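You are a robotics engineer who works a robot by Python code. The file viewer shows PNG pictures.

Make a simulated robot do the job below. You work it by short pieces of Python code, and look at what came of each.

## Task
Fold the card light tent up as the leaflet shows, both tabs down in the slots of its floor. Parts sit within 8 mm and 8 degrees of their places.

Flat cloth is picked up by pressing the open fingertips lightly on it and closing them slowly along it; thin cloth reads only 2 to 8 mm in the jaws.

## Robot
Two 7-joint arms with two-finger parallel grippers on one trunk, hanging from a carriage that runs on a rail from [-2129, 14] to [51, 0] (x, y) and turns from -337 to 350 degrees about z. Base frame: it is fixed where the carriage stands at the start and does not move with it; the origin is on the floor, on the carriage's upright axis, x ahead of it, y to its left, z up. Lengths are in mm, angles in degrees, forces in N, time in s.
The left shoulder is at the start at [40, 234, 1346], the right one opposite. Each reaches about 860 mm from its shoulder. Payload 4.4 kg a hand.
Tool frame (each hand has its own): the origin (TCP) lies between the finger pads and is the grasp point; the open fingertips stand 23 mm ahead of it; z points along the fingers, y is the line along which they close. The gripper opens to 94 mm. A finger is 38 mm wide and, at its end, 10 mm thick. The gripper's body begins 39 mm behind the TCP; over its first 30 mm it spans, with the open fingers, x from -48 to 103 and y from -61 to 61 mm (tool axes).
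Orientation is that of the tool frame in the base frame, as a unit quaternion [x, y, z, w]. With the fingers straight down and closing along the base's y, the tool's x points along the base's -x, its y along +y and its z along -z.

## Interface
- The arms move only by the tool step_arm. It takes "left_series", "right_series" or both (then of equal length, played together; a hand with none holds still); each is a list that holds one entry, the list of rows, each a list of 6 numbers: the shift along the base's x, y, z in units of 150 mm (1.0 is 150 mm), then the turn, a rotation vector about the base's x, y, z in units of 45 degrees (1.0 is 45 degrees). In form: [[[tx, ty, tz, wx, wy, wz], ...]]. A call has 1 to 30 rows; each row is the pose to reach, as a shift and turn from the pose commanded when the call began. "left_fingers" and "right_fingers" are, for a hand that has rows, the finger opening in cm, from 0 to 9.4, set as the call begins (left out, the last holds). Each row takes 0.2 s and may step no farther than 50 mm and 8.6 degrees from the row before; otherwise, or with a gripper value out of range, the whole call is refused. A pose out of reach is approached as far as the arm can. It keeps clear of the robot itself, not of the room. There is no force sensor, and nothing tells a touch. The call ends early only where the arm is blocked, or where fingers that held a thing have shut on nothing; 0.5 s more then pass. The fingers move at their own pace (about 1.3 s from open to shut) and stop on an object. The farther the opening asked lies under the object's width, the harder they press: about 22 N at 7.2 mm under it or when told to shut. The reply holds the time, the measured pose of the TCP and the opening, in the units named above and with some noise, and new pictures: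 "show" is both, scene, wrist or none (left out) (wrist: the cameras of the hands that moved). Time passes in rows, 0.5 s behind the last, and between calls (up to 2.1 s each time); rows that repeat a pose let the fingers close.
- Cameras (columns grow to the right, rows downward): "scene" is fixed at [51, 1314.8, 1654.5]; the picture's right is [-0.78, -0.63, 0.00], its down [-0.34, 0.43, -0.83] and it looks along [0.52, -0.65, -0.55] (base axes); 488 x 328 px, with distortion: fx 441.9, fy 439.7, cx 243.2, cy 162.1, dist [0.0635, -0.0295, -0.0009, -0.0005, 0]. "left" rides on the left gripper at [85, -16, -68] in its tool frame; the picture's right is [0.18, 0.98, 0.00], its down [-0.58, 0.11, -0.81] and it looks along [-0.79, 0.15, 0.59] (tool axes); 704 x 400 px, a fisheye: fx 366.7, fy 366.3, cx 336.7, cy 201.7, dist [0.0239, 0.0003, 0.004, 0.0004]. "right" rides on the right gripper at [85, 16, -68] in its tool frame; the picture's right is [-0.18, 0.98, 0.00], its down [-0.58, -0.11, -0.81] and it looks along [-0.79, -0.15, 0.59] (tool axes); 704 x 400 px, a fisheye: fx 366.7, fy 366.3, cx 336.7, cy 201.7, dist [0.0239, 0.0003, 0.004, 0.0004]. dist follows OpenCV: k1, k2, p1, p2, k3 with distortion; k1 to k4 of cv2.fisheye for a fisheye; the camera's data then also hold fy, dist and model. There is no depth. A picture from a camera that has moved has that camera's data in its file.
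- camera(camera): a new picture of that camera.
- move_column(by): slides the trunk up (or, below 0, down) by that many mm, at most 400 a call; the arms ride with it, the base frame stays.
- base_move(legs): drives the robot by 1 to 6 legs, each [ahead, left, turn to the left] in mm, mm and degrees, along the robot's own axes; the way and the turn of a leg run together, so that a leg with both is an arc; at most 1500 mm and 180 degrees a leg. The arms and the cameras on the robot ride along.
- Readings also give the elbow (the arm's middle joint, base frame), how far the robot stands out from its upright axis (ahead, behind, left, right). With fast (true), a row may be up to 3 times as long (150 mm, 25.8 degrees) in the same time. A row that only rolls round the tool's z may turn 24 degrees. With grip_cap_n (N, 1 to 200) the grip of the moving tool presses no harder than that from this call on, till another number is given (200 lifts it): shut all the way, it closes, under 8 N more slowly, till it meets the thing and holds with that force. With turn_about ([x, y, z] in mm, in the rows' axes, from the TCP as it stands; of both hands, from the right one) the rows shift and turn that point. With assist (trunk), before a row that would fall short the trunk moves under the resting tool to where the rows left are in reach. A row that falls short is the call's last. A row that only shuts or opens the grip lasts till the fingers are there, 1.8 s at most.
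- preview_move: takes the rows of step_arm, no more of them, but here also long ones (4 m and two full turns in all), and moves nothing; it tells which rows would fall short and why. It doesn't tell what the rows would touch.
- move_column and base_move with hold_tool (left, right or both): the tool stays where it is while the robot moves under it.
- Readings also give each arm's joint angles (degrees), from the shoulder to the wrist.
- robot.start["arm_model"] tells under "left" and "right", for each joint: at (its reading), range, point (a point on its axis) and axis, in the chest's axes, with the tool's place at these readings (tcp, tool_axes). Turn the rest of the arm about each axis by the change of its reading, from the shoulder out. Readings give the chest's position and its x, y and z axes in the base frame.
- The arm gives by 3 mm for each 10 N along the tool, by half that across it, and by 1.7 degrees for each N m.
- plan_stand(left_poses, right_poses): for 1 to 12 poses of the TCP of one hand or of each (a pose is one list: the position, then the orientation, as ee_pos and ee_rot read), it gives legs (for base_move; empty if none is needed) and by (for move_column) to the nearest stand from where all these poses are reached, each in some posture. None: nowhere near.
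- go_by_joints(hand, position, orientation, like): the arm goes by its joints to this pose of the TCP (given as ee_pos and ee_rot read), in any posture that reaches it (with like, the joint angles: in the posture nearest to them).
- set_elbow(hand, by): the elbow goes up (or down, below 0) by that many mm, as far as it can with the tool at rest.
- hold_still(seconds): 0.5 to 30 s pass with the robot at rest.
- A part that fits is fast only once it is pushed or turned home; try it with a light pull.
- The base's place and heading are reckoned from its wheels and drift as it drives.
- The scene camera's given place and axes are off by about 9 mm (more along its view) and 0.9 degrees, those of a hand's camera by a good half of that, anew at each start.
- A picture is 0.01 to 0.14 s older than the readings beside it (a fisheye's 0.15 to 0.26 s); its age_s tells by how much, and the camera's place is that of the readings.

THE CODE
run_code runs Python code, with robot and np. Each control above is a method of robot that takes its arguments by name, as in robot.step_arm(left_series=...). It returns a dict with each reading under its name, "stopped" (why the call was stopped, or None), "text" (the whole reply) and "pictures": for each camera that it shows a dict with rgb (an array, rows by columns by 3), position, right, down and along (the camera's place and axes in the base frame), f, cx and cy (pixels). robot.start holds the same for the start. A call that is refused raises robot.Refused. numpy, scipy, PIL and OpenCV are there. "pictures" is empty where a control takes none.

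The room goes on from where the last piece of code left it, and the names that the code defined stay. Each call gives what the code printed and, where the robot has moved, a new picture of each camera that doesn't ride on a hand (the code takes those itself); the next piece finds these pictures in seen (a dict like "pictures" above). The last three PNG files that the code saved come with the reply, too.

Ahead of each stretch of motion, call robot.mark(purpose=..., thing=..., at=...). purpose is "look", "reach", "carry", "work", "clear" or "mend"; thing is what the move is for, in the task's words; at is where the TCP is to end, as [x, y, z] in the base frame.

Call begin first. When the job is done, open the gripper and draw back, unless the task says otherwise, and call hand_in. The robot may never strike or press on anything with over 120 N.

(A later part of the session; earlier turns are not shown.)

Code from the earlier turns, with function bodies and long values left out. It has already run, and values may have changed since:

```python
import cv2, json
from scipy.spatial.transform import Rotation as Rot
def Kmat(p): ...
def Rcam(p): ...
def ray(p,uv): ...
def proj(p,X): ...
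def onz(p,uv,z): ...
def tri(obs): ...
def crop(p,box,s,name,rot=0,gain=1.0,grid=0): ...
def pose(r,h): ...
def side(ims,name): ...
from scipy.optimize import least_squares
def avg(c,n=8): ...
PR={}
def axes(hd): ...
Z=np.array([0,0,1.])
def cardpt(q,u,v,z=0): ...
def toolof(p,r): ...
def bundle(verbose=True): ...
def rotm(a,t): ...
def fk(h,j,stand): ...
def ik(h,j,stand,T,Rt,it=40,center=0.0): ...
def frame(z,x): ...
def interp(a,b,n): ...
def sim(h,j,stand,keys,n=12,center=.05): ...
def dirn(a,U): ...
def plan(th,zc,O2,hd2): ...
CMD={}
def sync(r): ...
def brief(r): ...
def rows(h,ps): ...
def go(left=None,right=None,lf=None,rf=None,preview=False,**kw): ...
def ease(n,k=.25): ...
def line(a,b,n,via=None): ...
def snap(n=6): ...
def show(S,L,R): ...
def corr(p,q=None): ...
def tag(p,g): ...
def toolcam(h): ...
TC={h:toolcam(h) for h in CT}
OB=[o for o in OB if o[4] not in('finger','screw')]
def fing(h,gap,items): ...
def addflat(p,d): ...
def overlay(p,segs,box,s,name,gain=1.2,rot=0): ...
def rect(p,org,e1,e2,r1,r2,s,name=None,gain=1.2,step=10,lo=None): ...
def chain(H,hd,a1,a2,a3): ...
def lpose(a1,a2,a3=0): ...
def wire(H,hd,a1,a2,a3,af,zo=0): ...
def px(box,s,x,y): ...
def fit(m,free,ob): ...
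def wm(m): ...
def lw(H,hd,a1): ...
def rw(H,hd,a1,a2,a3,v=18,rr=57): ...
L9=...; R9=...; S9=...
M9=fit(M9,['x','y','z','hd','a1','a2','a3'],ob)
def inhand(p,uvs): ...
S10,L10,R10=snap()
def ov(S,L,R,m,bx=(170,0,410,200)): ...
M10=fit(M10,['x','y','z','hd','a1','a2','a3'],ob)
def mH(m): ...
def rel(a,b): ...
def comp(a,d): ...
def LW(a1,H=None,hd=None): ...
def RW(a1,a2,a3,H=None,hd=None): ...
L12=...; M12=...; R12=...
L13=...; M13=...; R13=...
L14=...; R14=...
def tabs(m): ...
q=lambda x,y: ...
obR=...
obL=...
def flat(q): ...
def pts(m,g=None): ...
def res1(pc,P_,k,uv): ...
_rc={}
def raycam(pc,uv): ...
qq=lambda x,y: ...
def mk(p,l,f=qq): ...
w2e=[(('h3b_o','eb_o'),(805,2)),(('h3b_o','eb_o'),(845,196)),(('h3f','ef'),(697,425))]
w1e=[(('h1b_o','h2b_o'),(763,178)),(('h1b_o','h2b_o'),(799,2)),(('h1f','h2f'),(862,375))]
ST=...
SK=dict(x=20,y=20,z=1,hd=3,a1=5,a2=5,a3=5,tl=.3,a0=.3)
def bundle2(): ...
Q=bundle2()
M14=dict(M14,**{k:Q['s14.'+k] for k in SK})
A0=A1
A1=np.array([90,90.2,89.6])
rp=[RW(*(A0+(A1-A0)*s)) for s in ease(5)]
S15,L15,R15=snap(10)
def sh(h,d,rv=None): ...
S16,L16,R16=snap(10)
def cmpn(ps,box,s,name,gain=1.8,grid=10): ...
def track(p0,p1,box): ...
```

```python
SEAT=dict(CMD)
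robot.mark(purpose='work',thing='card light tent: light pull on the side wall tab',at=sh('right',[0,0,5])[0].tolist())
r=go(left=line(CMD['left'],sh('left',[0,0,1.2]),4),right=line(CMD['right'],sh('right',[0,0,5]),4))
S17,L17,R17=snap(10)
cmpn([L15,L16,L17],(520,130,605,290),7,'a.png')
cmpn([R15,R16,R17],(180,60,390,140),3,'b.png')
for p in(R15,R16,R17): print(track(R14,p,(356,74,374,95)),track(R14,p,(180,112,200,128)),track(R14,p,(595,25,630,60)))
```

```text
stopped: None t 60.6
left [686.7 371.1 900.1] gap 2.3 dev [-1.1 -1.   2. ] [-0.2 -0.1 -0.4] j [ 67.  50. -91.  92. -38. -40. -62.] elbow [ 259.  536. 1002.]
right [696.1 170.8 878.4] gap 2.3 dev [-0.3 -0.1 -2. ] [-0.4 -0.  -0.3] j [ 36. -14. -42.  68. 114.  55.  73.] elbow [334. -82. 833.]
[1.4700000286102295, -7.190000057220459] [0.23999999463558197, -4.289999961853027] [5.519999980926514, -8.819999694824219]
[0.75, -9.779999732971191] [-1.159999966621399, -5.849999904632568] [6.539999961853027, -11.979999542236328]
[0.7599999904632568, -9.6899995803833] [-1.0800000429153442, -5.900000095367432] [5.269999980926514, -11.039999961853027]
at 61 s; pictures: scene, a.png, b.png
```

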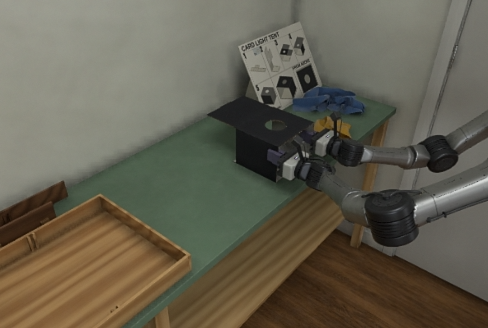

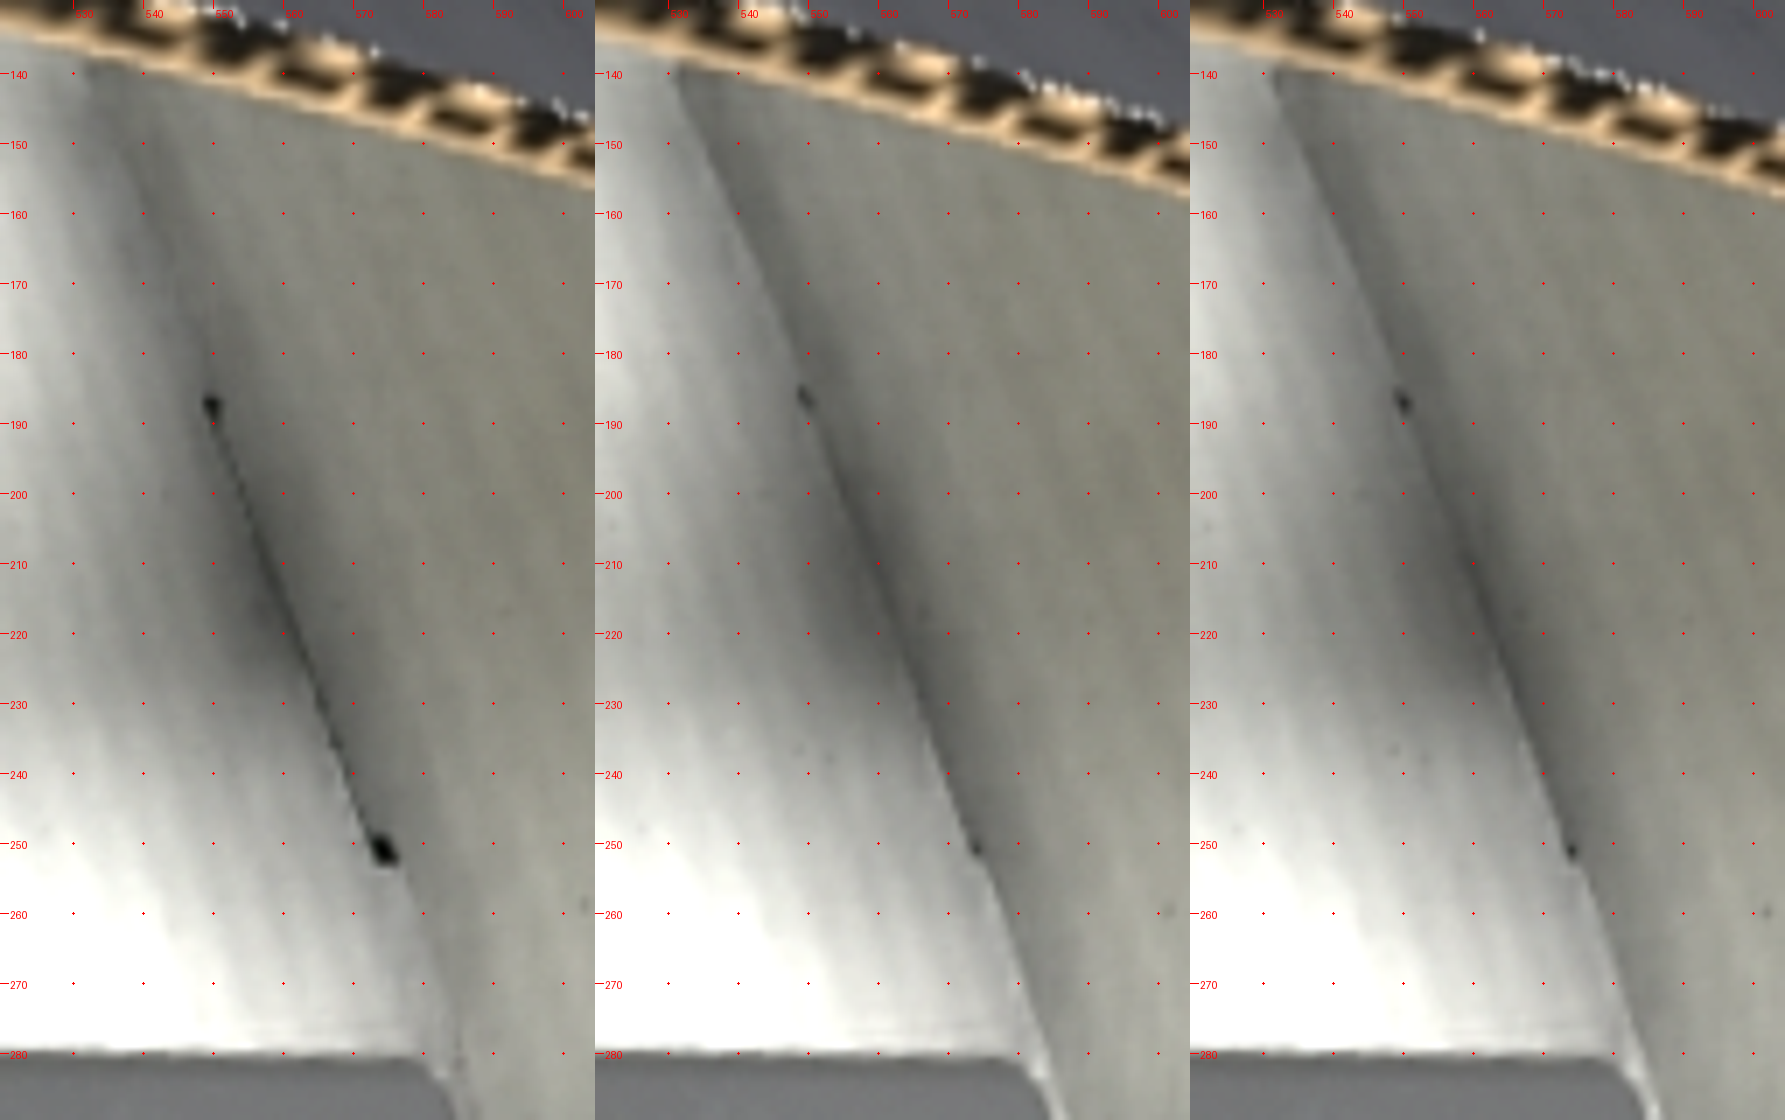

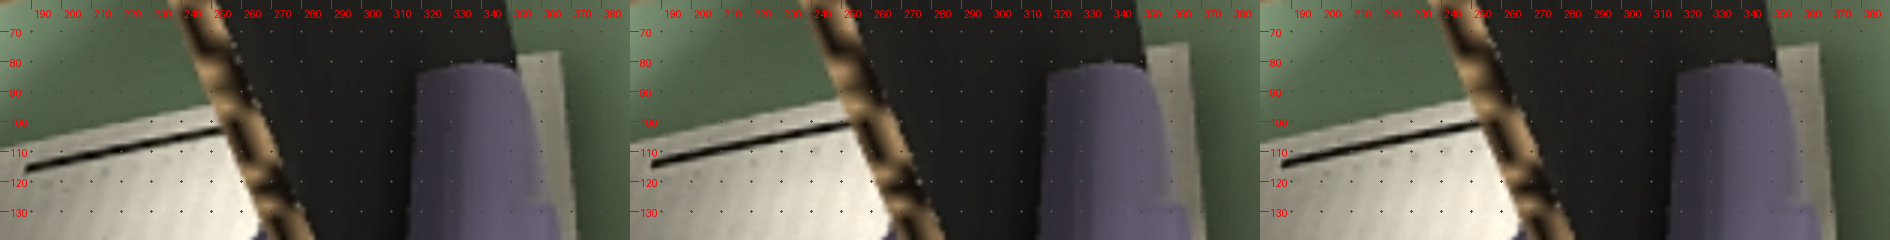

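```python
r=go(left=line(CMD['left'],sh('left',[0,0,4]),4),right=line(CMD['right'],sh('right',[0,0,4]),4))
S18,L18,R18=snap(10)
cmpn([L16,L17,L18],(520,130,605,290),7,'a.png')
cmpn([R16,R17,R18],(180,60,390,140),3,'b.png')
for p in(R16,R17,R18): print(track(R14,p,(356,74,374,95)),track(R14,p,(180,112,200,128)),track(R14,p,(595,25,630,60)))
```

```text
stopped: None t 61.8
left [686.4 370.8 901.3] gap 2.3 dev [-1.4 -1.3 -0.8] [-0.1  0.  -0.3] j [ 67.  50. -91.  93. -37. -40. -63.] elbow [ 259.  537. 1006.]
right [695.6 170.9 884.1] gap 2.3 dev [-0.8 -0.  -0.3] [-0.6 -0.  -0.3] j [ 36. -14. -42.  68. 115.  55.  72.] elbow [333. -81. 831.]
[0.75, -9.779999732971191] [-1.159999966621399, -5.849999904632568] [6.539999961853027, -11.979999542236328]
[0.7599999904632568, -9.6899995803833] [-1.0800000429153442, -5.900000095367432] [5.269999980926514, -11.039999961853027]
[1.8300000429153442, -3.6600000858306885] [0.6800000071525574, -2.5299999713897705] [3.240000009536743, -6.920000076293945]
at 62 s; pictures: scene, a.png, b.png
```

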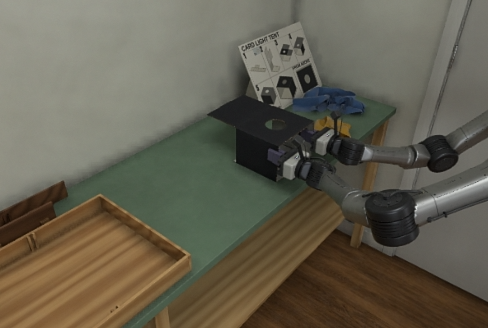

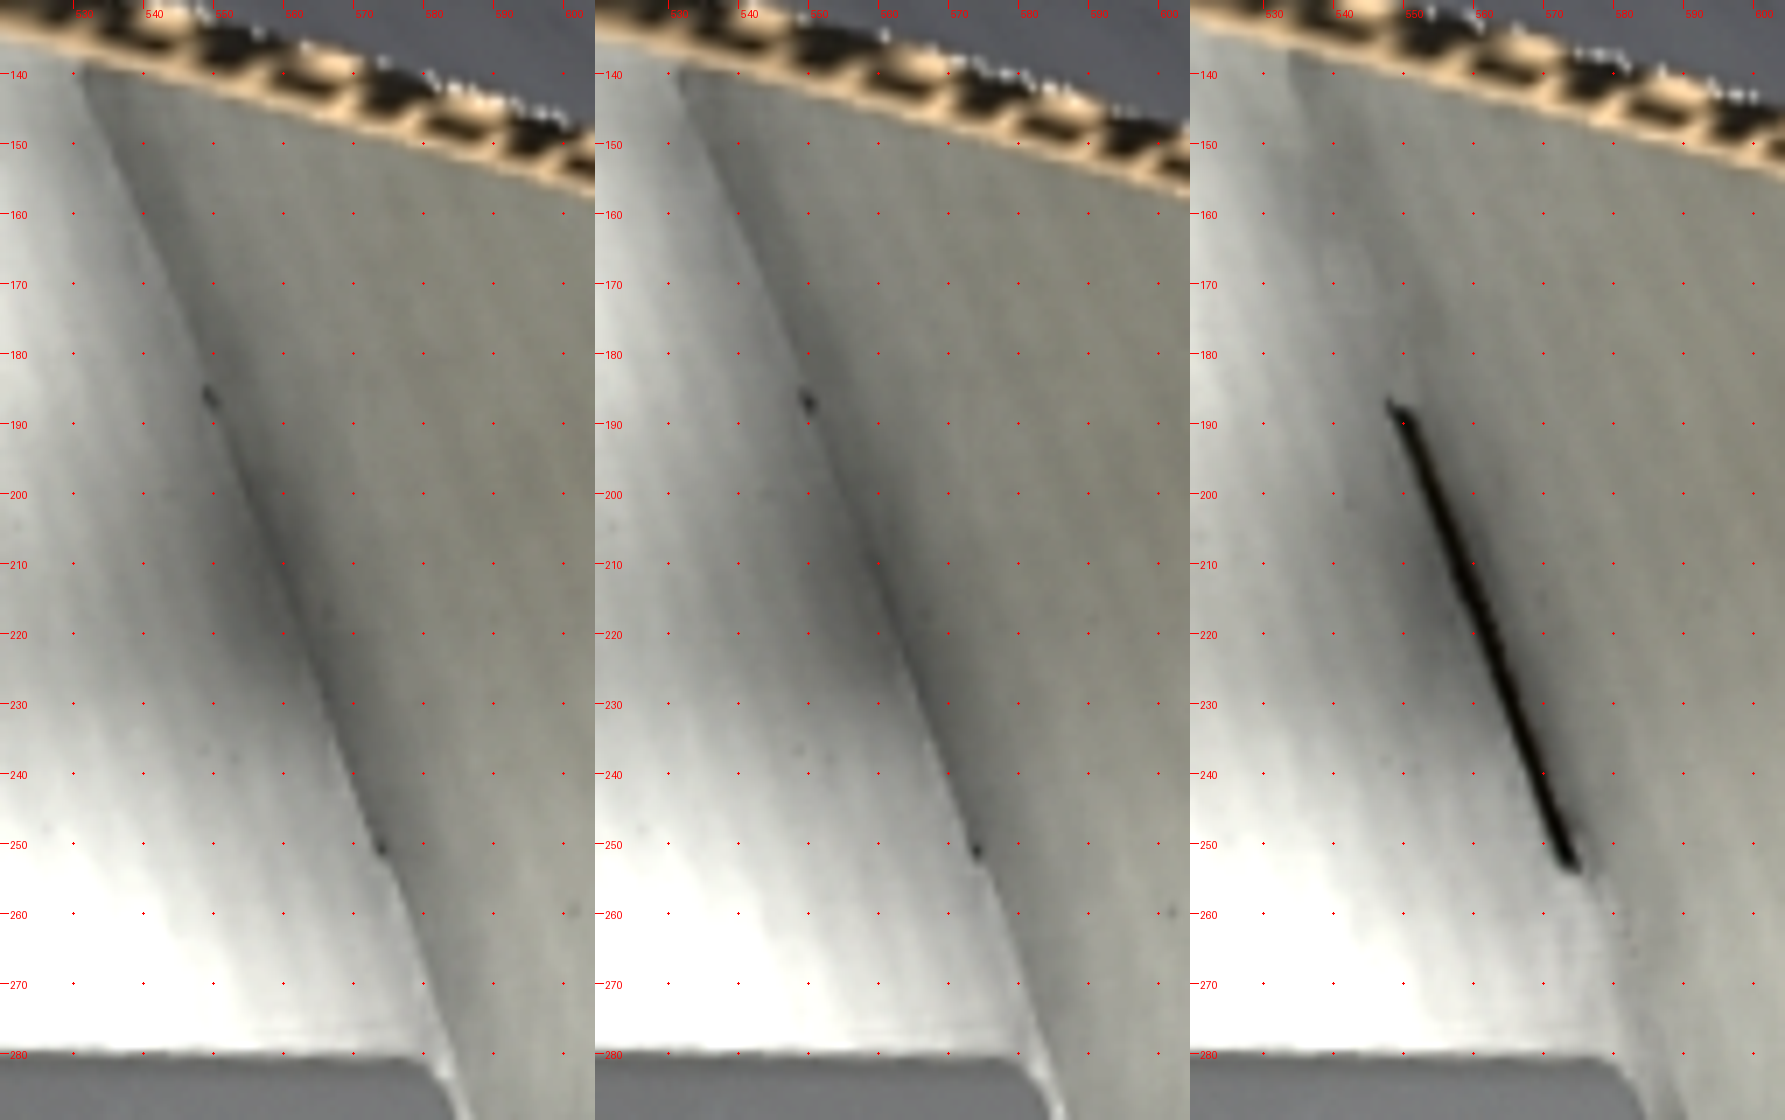

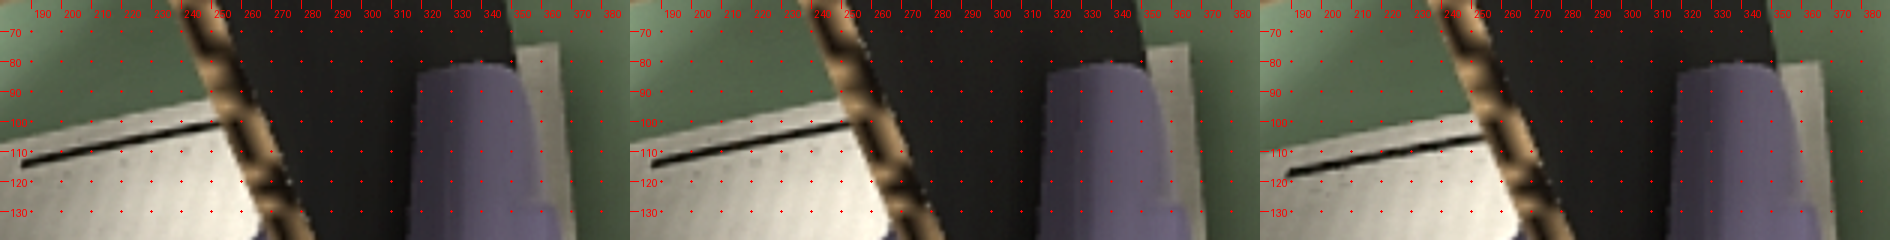

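```python
tl=(SEAT['left'][0]+[0,0,1.5],SEAT['left'][1]);tr=(SEAT['right'][0]+[0,-.3,-2.5],SEAT['right'][1])
robot.mark(purpose='work',thing='card light tent: press the side wall tab home',at=tr[0].tolist())
r=go(left=line(CMD['left'],tl,5),right=line(CMD['right'],tr,7))
S19,L19,R19=snap(10)
cmpn([L16,L18,L19],(520,130,605,290),7,'a.png')
cmpn([R16,R19],(180,20,390,240),4,'b.png')
for p in(R16,R19): print(track(R14,p,(356,74,374,95)),track(R14,p,(180,112,200,128)),track(R14,p,(222,25,250,55)))
```

```text
stopped: None t 63.3
left [687.4 372.6 899.1] gap 2.3 dev [-0.4  0.5  0.7] [-0.2 -0.2 -0.2] j [ 67.  50. -90.  93. -38. -40. -62.] elbow [ 259.  533. 1002.]
right [696.3 170.9 880.5] gap 2.3 dev [-0.1  0.3  7.6] [-0.6 -0.1 -0.1] j [ 36. -14. -42.  68. 114.  54.  73.] elbow [335. -83. 832.]
[0.75, -9.779999732971191] [-1.159999966621399, -5.849999904632568] [0.3499999940395355, -0.1899999976158142]
[1.3600000143051147, -6.559999942779541] [0.4000000059604645, -4.159999847412109] [-0.4399999976158142, 0.0]
at 63 s; pictures: scene, a.png, b.png
```

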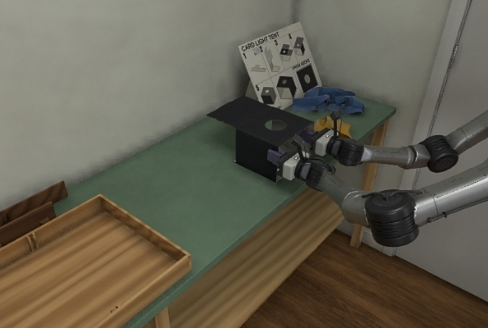

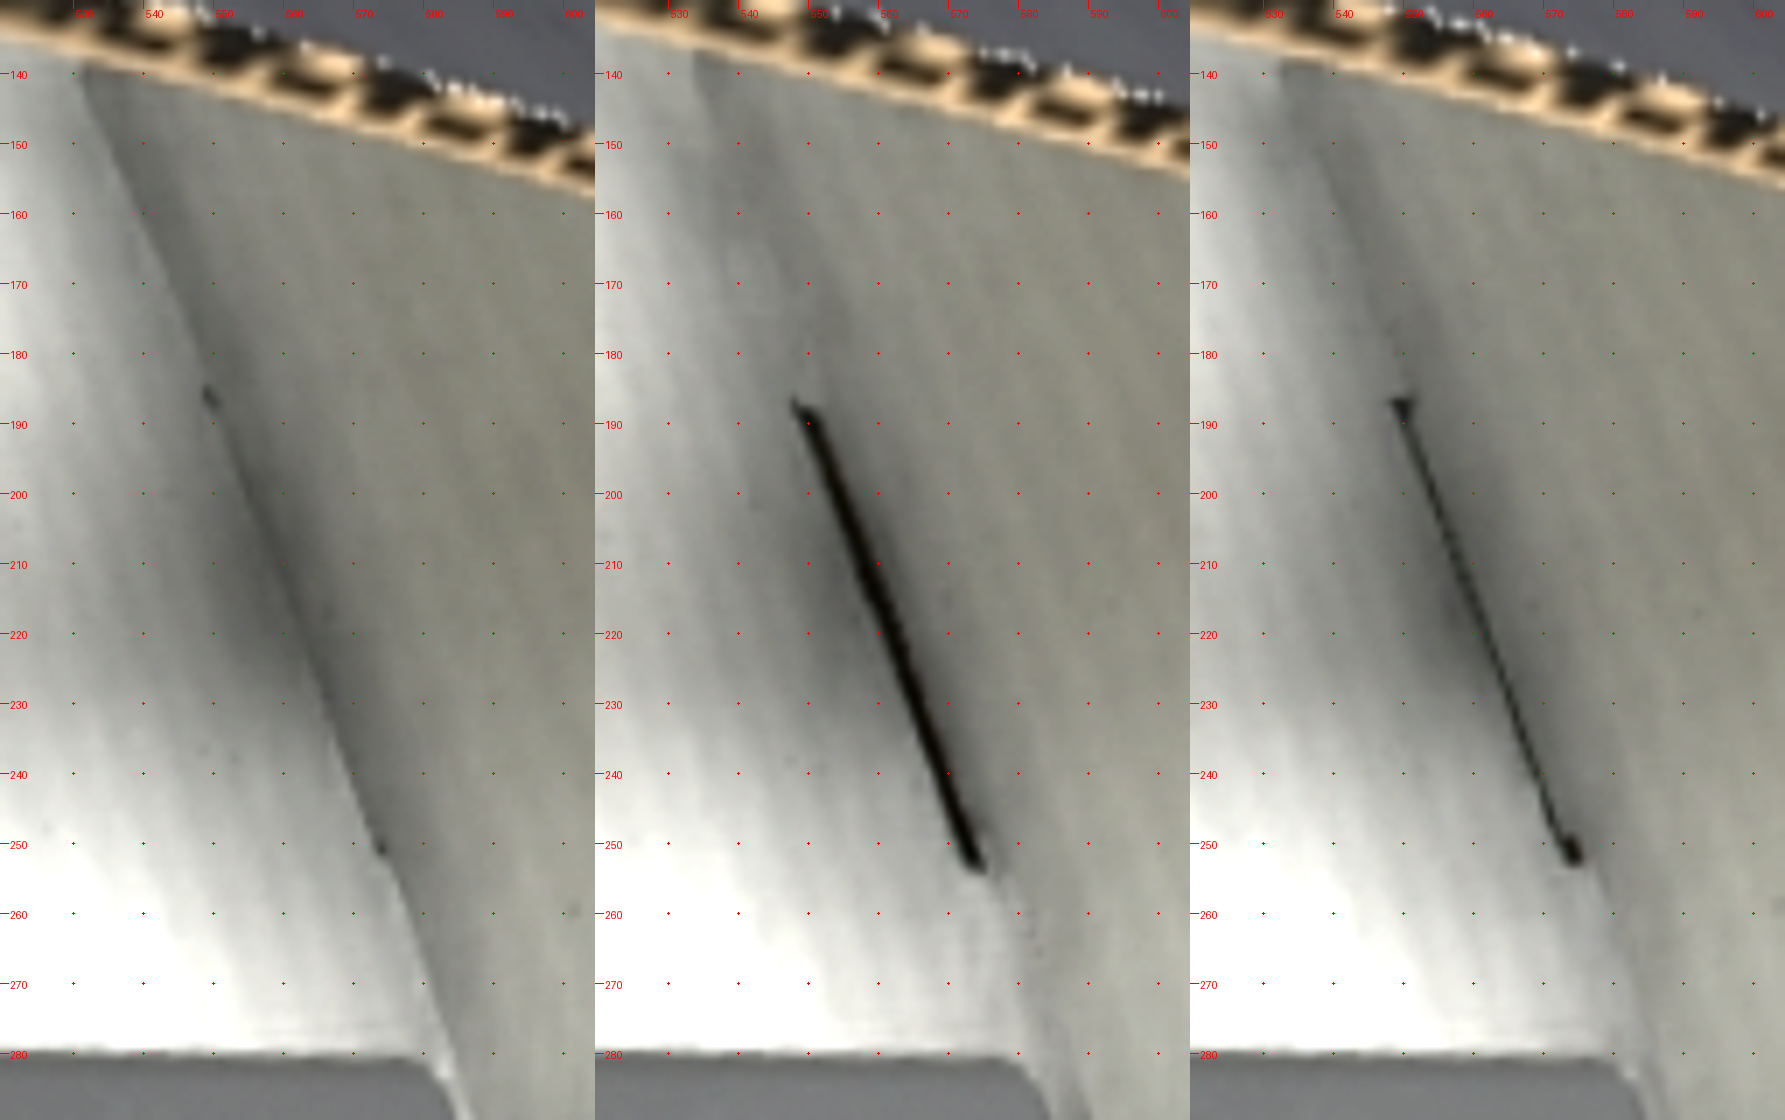

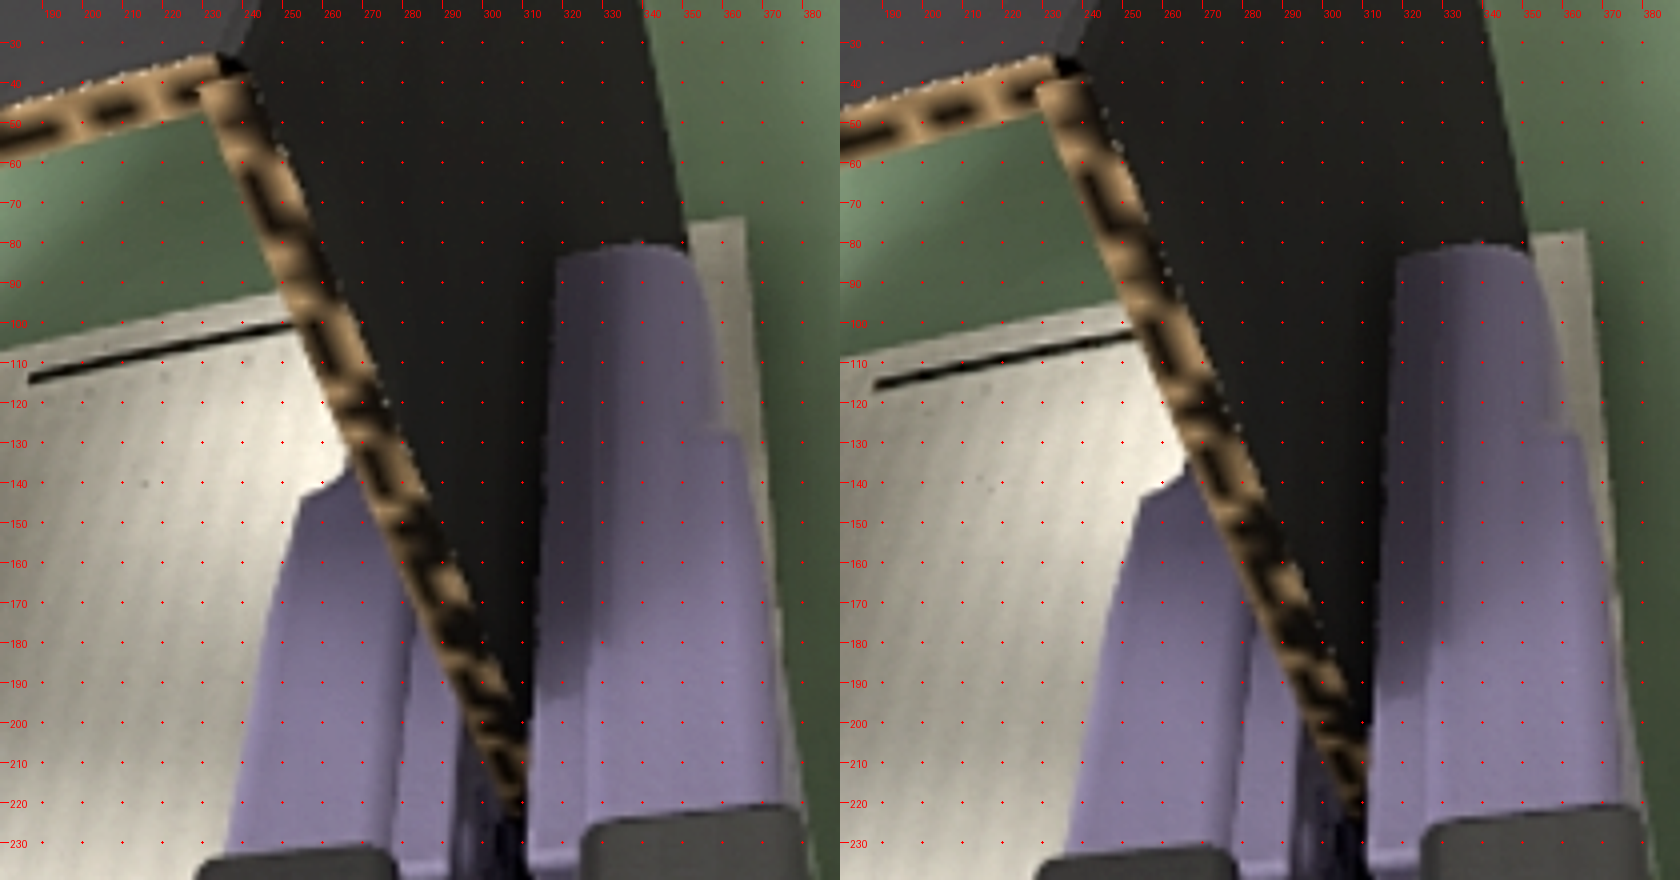

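```python
def edge_x(p,y0,y1,x0,x1):
    out=[]
    for y in range(y0,y1):
        a=p['rgb'][y,x0:x1].astype(float)[:,0];g=np.abs(np.diff(a));i=g.argmax();lo=max(i-2,0);w=g[lo:i+3]
        out.append(x0+.5+(np.arange(lo,lo+len(w))*w).sum()/w.sum())
    return np.mean(out)
for n,p in zip((14,15,16,17,18,19),(R14,R15,R16,R17,R18,R19)):
    w0=edge_x(p,2,16,328,348);w1=edge_x(p,56,72,341,358);f=edge_x(p,90,104,363,375);f2=edge_x(p,245,255,382,392)
    print(n,f'wall top {w0:.2f} wall low {w1:.2f} floor {f:.2f} {f2:.2f} diff {f-w1:.2f}')
for n,p in zip((14,15,16,17,18,19),(L14,L15,L16,L17,L18,L19)):
    g=p['rgb'].astype(np.float32).mean(2);ys=np.arange(195,245,dtype=np.float32);xs=549.6+(ys-188)*(574-549.6)/(254-188)
    offs=np.arange(-5,6,1,dtype=np.float32)
    print(n,np.round(cv2.remap(g,(xs[:,None]+offs).astype(np.float32),np.repeat(ys[:,None],len(offs),1),cv2.INTER_LINEAR).mean(0)))
```

```text
14 wall top 336.97 wall low 348.33 floor 365.93 384.10 diff 17.60
15 wall top 337.52 wall low 348.58 floor 367.97 384.24 diff 19.38
16 wall top 337.39 wall low 348.61 floor 367.62 384.27 diff 19.01
17 wall top 337.58 wall low 348.62 floor 367.71 384.23 diff 19.09
18 wall top 337.55 wall low 348.79 floor 367.79 384.55 diff 19.01
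19 wall top 337.58 wall low 348.82 floor 367.86 384.58 diff 19.04
14 [70. 68. 67. 62. 41. 15.  9. 29. 53. 59. 59.]
15 [60. 57. 55. 54. 51. 42. 44. 50. 52. 54. 55.]
16 [63. 61. 60. 59. 58. 55. 48. 46. 48. 51. 53.]
17 [63. 61. 59. 58. 58. 56. 49. 46. 48. 50. 52.]
18 [62. 60. 60. 52. 28.  8. 12. 30. 43. 49. 52.]
19 [63. 60. 58. 55. 47. 32. 38. 50. 53. 55. 57.]
at 63 s; pictures: none, as the robot has not moved
```

```python
up=sh('right',[0,.7,9.5],[.36,0,0]);dn=(up[0]-6*Z,up[1])
robot.mark(purpose='mend',thing='card light tent: side wall tab off the rim and into its slot',at=dn[0].tolist())
r=go(right=line(CMD['right'],up,4)+line(up,dn,5))
S20,L20,R20=snap(10)
cmpn([L16,L19,L20],(520,130,605,290),7,'a.png')
for p in(R16,R19,R20): print(track(R14,p,(356,74,374,95)),edge_x(p,90,104,363,375)-edge_x(p,56,72,341,358))
```

```text
stopped: None t 65.2
left [687.5 372.2 899. ] gap 2.3 dev [-0.3  0.1  0.6] [ 0.1 -0.2 -0.2] j [ 67.  50. -90.  92. -38. -40. -63.] elbow [ 259.  533. 1002.]
right [695.8 170.5 877. ] gap 2.3 dev [-0.6 -0.8  0.6] [-0.2 -0.1 -0.2] j [ 36. -15. -41.  67. 114.  54.  74.] elbow [332. -82. 832.]
[0.75, -9.779999732971191] 19.012234176581785
[1.3600000143051147, -6.559999942779541] 19.04006816102259
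[1.4299999475479126, -9.40999984741211] 20.00996797891065
at 65 s; pictures: scene, a.png
```

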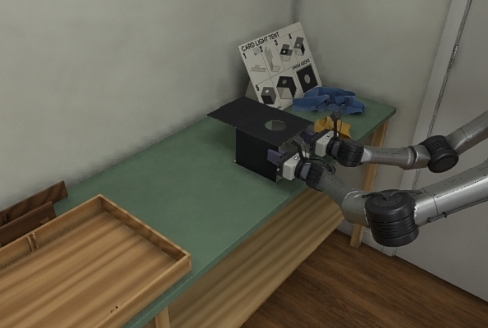

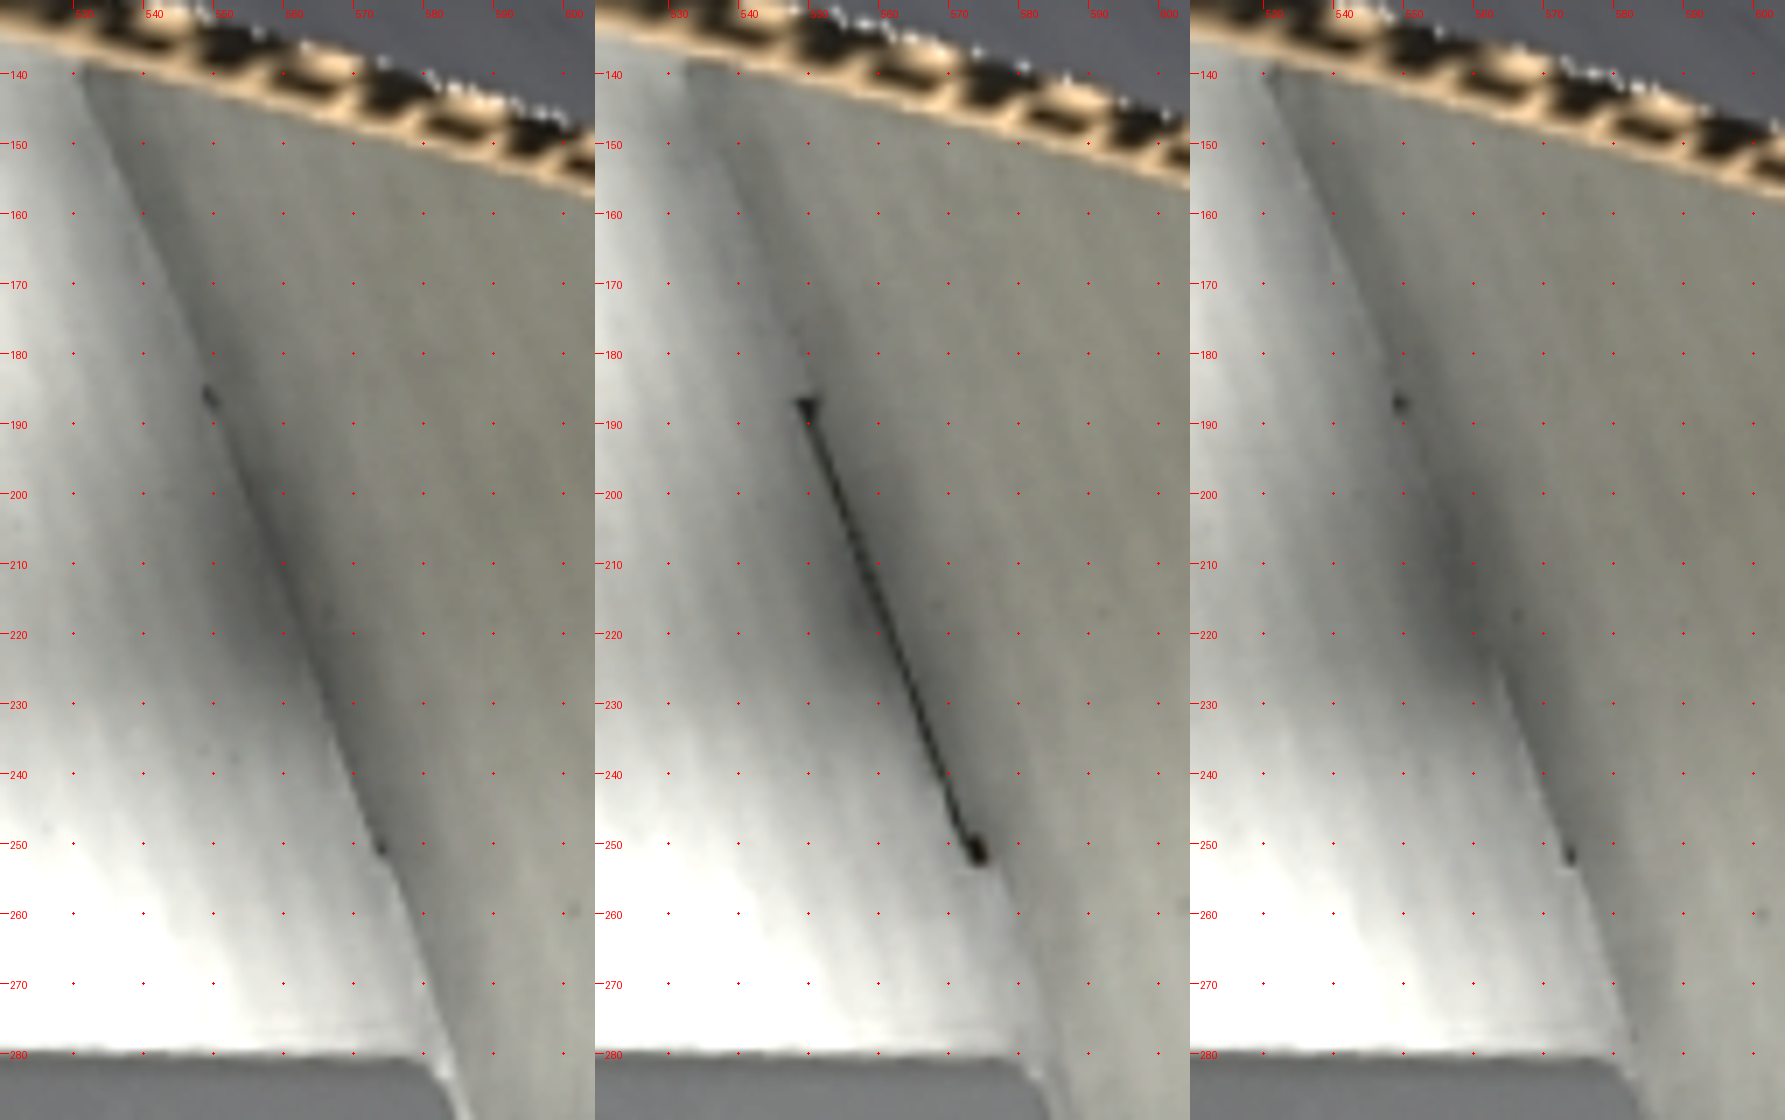

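```python
tg=sh('right',[-62,-4,6])
robot.mark(purpose='clear',thing='card light tent: side wall',at=tg[0].tolist())
r=go(right=[CMD['right']]*3+line(CMD['right'],tg,6),rf=7.0)
S21,L21,R21=snap(10)
M21=dict(M14,x=677,y=371,z=801.7,hd=-.2,a1=90,a2=90,a3=90,tl=0,a0=0)
ov(S21,L21,R21,M21)
cmpn([L16,L20,L21],(520,130,605,290),7,'a.png')
```

```text
stopped: None t 69.1
left [687.7 373.  899. ] gap 2.3 dev [-0.1  0.9  0.6] [-0.1 -0.1  0. ] j [ 67.  50. -90.  92. -38. -40. -62.] elbow [ 260.  534. 1003.]
right [635.2 167.8 882.4] gap 70.0 dev [ 0.8  0.5 -0. ] [ 0.1  0.1 -0.1] j [ 28. -13. -44.  81. 114.  59.  67.] elbow [293. -95. 802.]
at 69 s; pictures: scene, b.png, c.png, a.png
```

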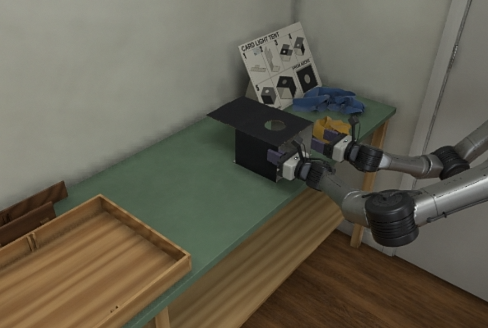

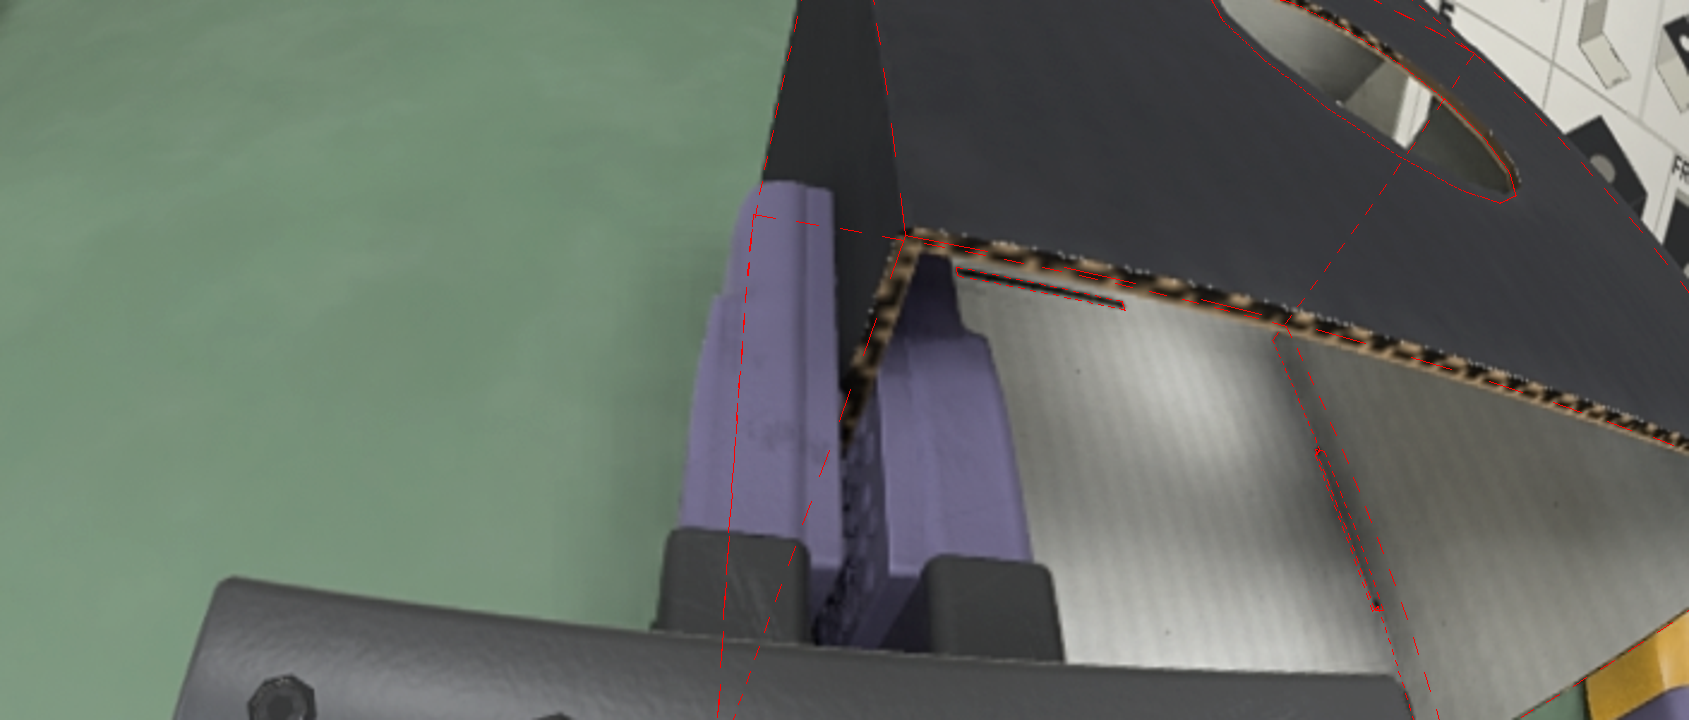

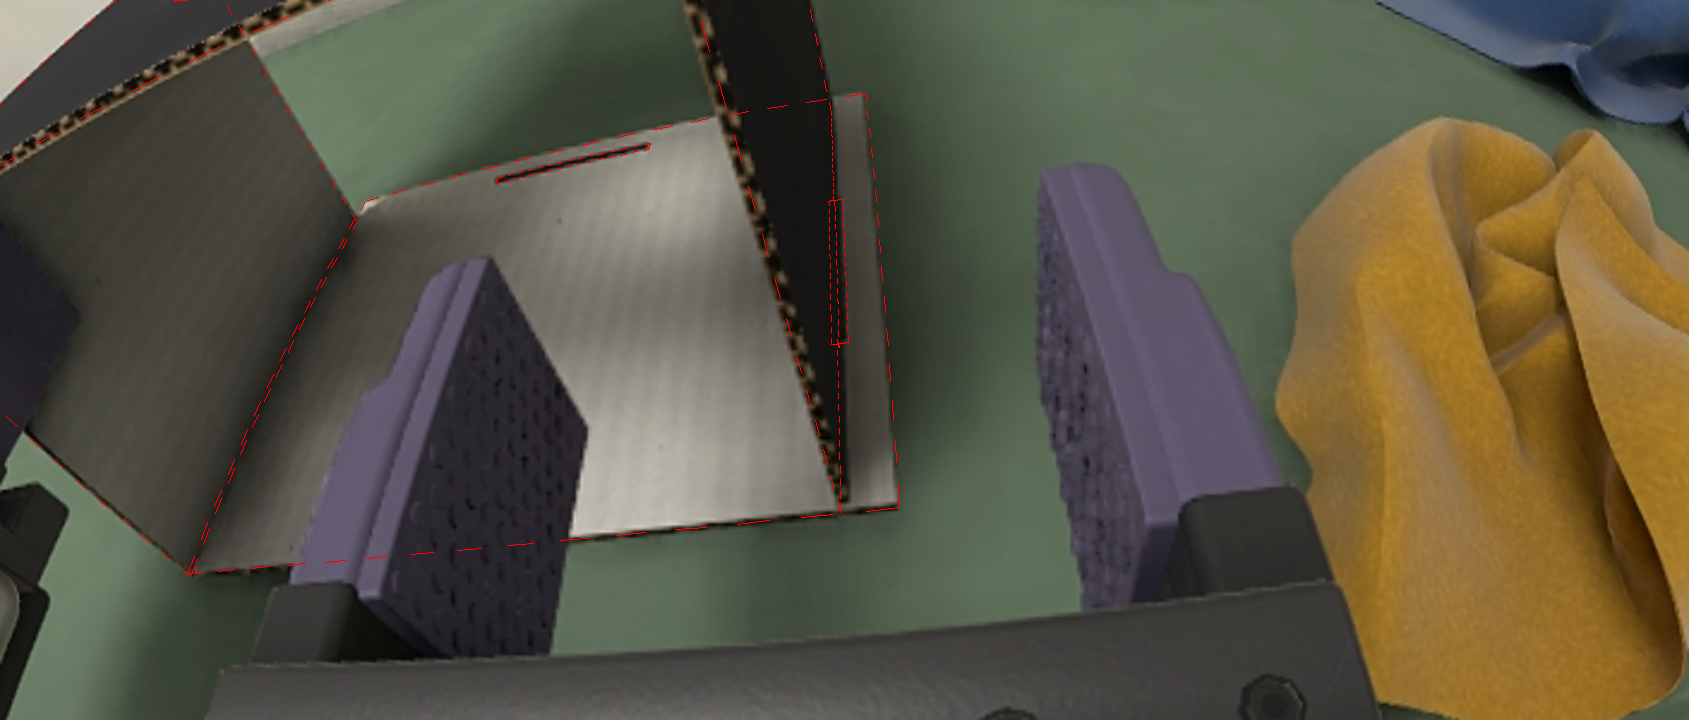

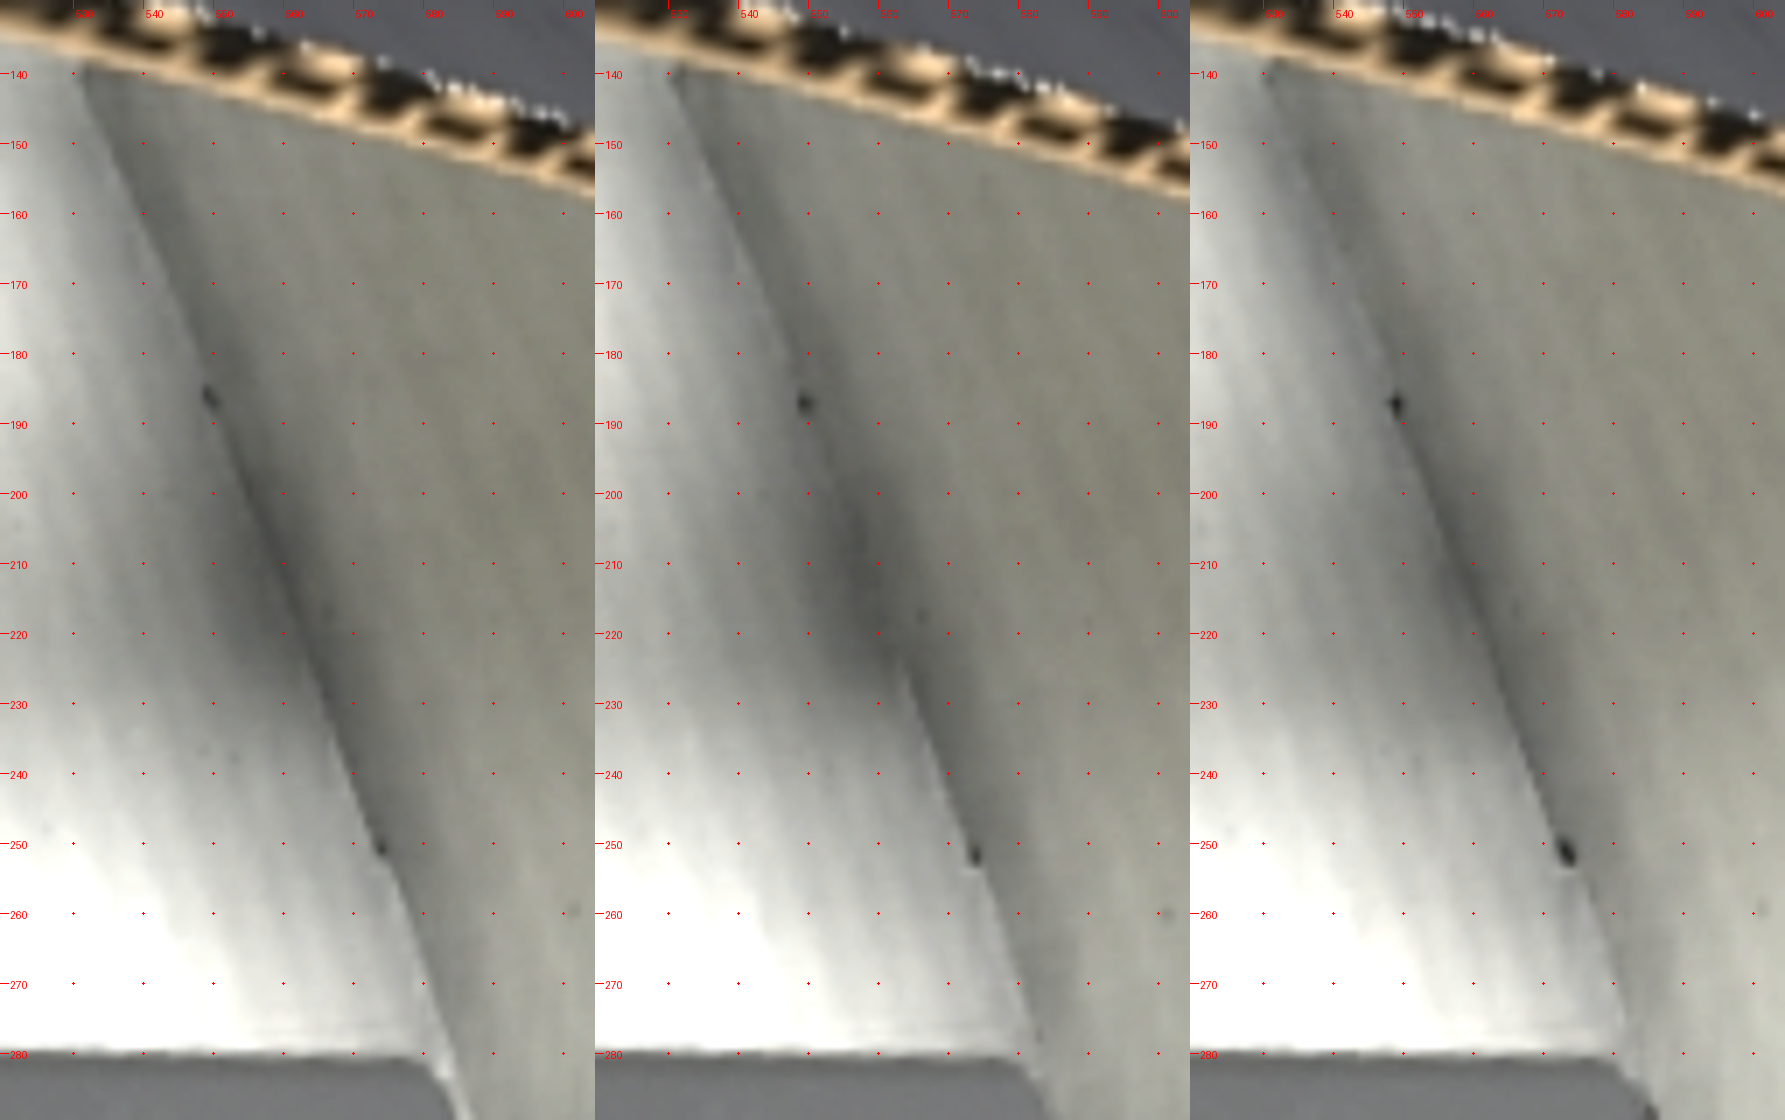

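```python
crop(R21,(320,25,390,225),7,'/tmp/1.bmp',gain=2.2,grid=10);crop(R21,(330,180,385,225),20,'/tmp/2.bmp',gain=2,grid=10);side(['/tmp/1.bmp','/tmp/2.bmp'],'a.png')
for p in(L15,L16,L17,L18,L19,L20,L21): print(track(L20,p,(660,155,685,185)),track(L20,p,(455,122,475,135)),track(L20,p,(370,90,395,112)))
```

```text
[1.4199999570846558, -1.809999942779541] [-0.05000000074505806, -0.05999999865889549] [-0.12999999523162842, 0.029999999329447746]
[-0.07000000029802322, -0.5299999713897705] [-0.5699999928474426, -0.6700000166893005] [0.3100000023841858, 0.10999999940395355]
[0.14000000059604645, -0.36000001430511475] [-0.07000000029802322, -0.36000001430511475] [0.10000000149011612, 0.05000000074505806]
[3.180000066757202, -3.430000066757202] [-0.6200000047683716, 0.7799999713897705] [-0.09000000357627869, -0.05999999865889549]
[1.649999976158142, -1.9500000476837158] [-0.2800000011920929, 0.25] [-0.1599999964237213, -0.10999999940395355]
[0.0, 0.0] [0.0, 0.0] [0.0, 0.0]
[-0.23999999463558197, -0.8299999833106995] [-0.5899999737739563, 0.12999999523162842] [-0.05000000074505806, -0.05999999865889549]
at 69 s; pictures: a.png
```

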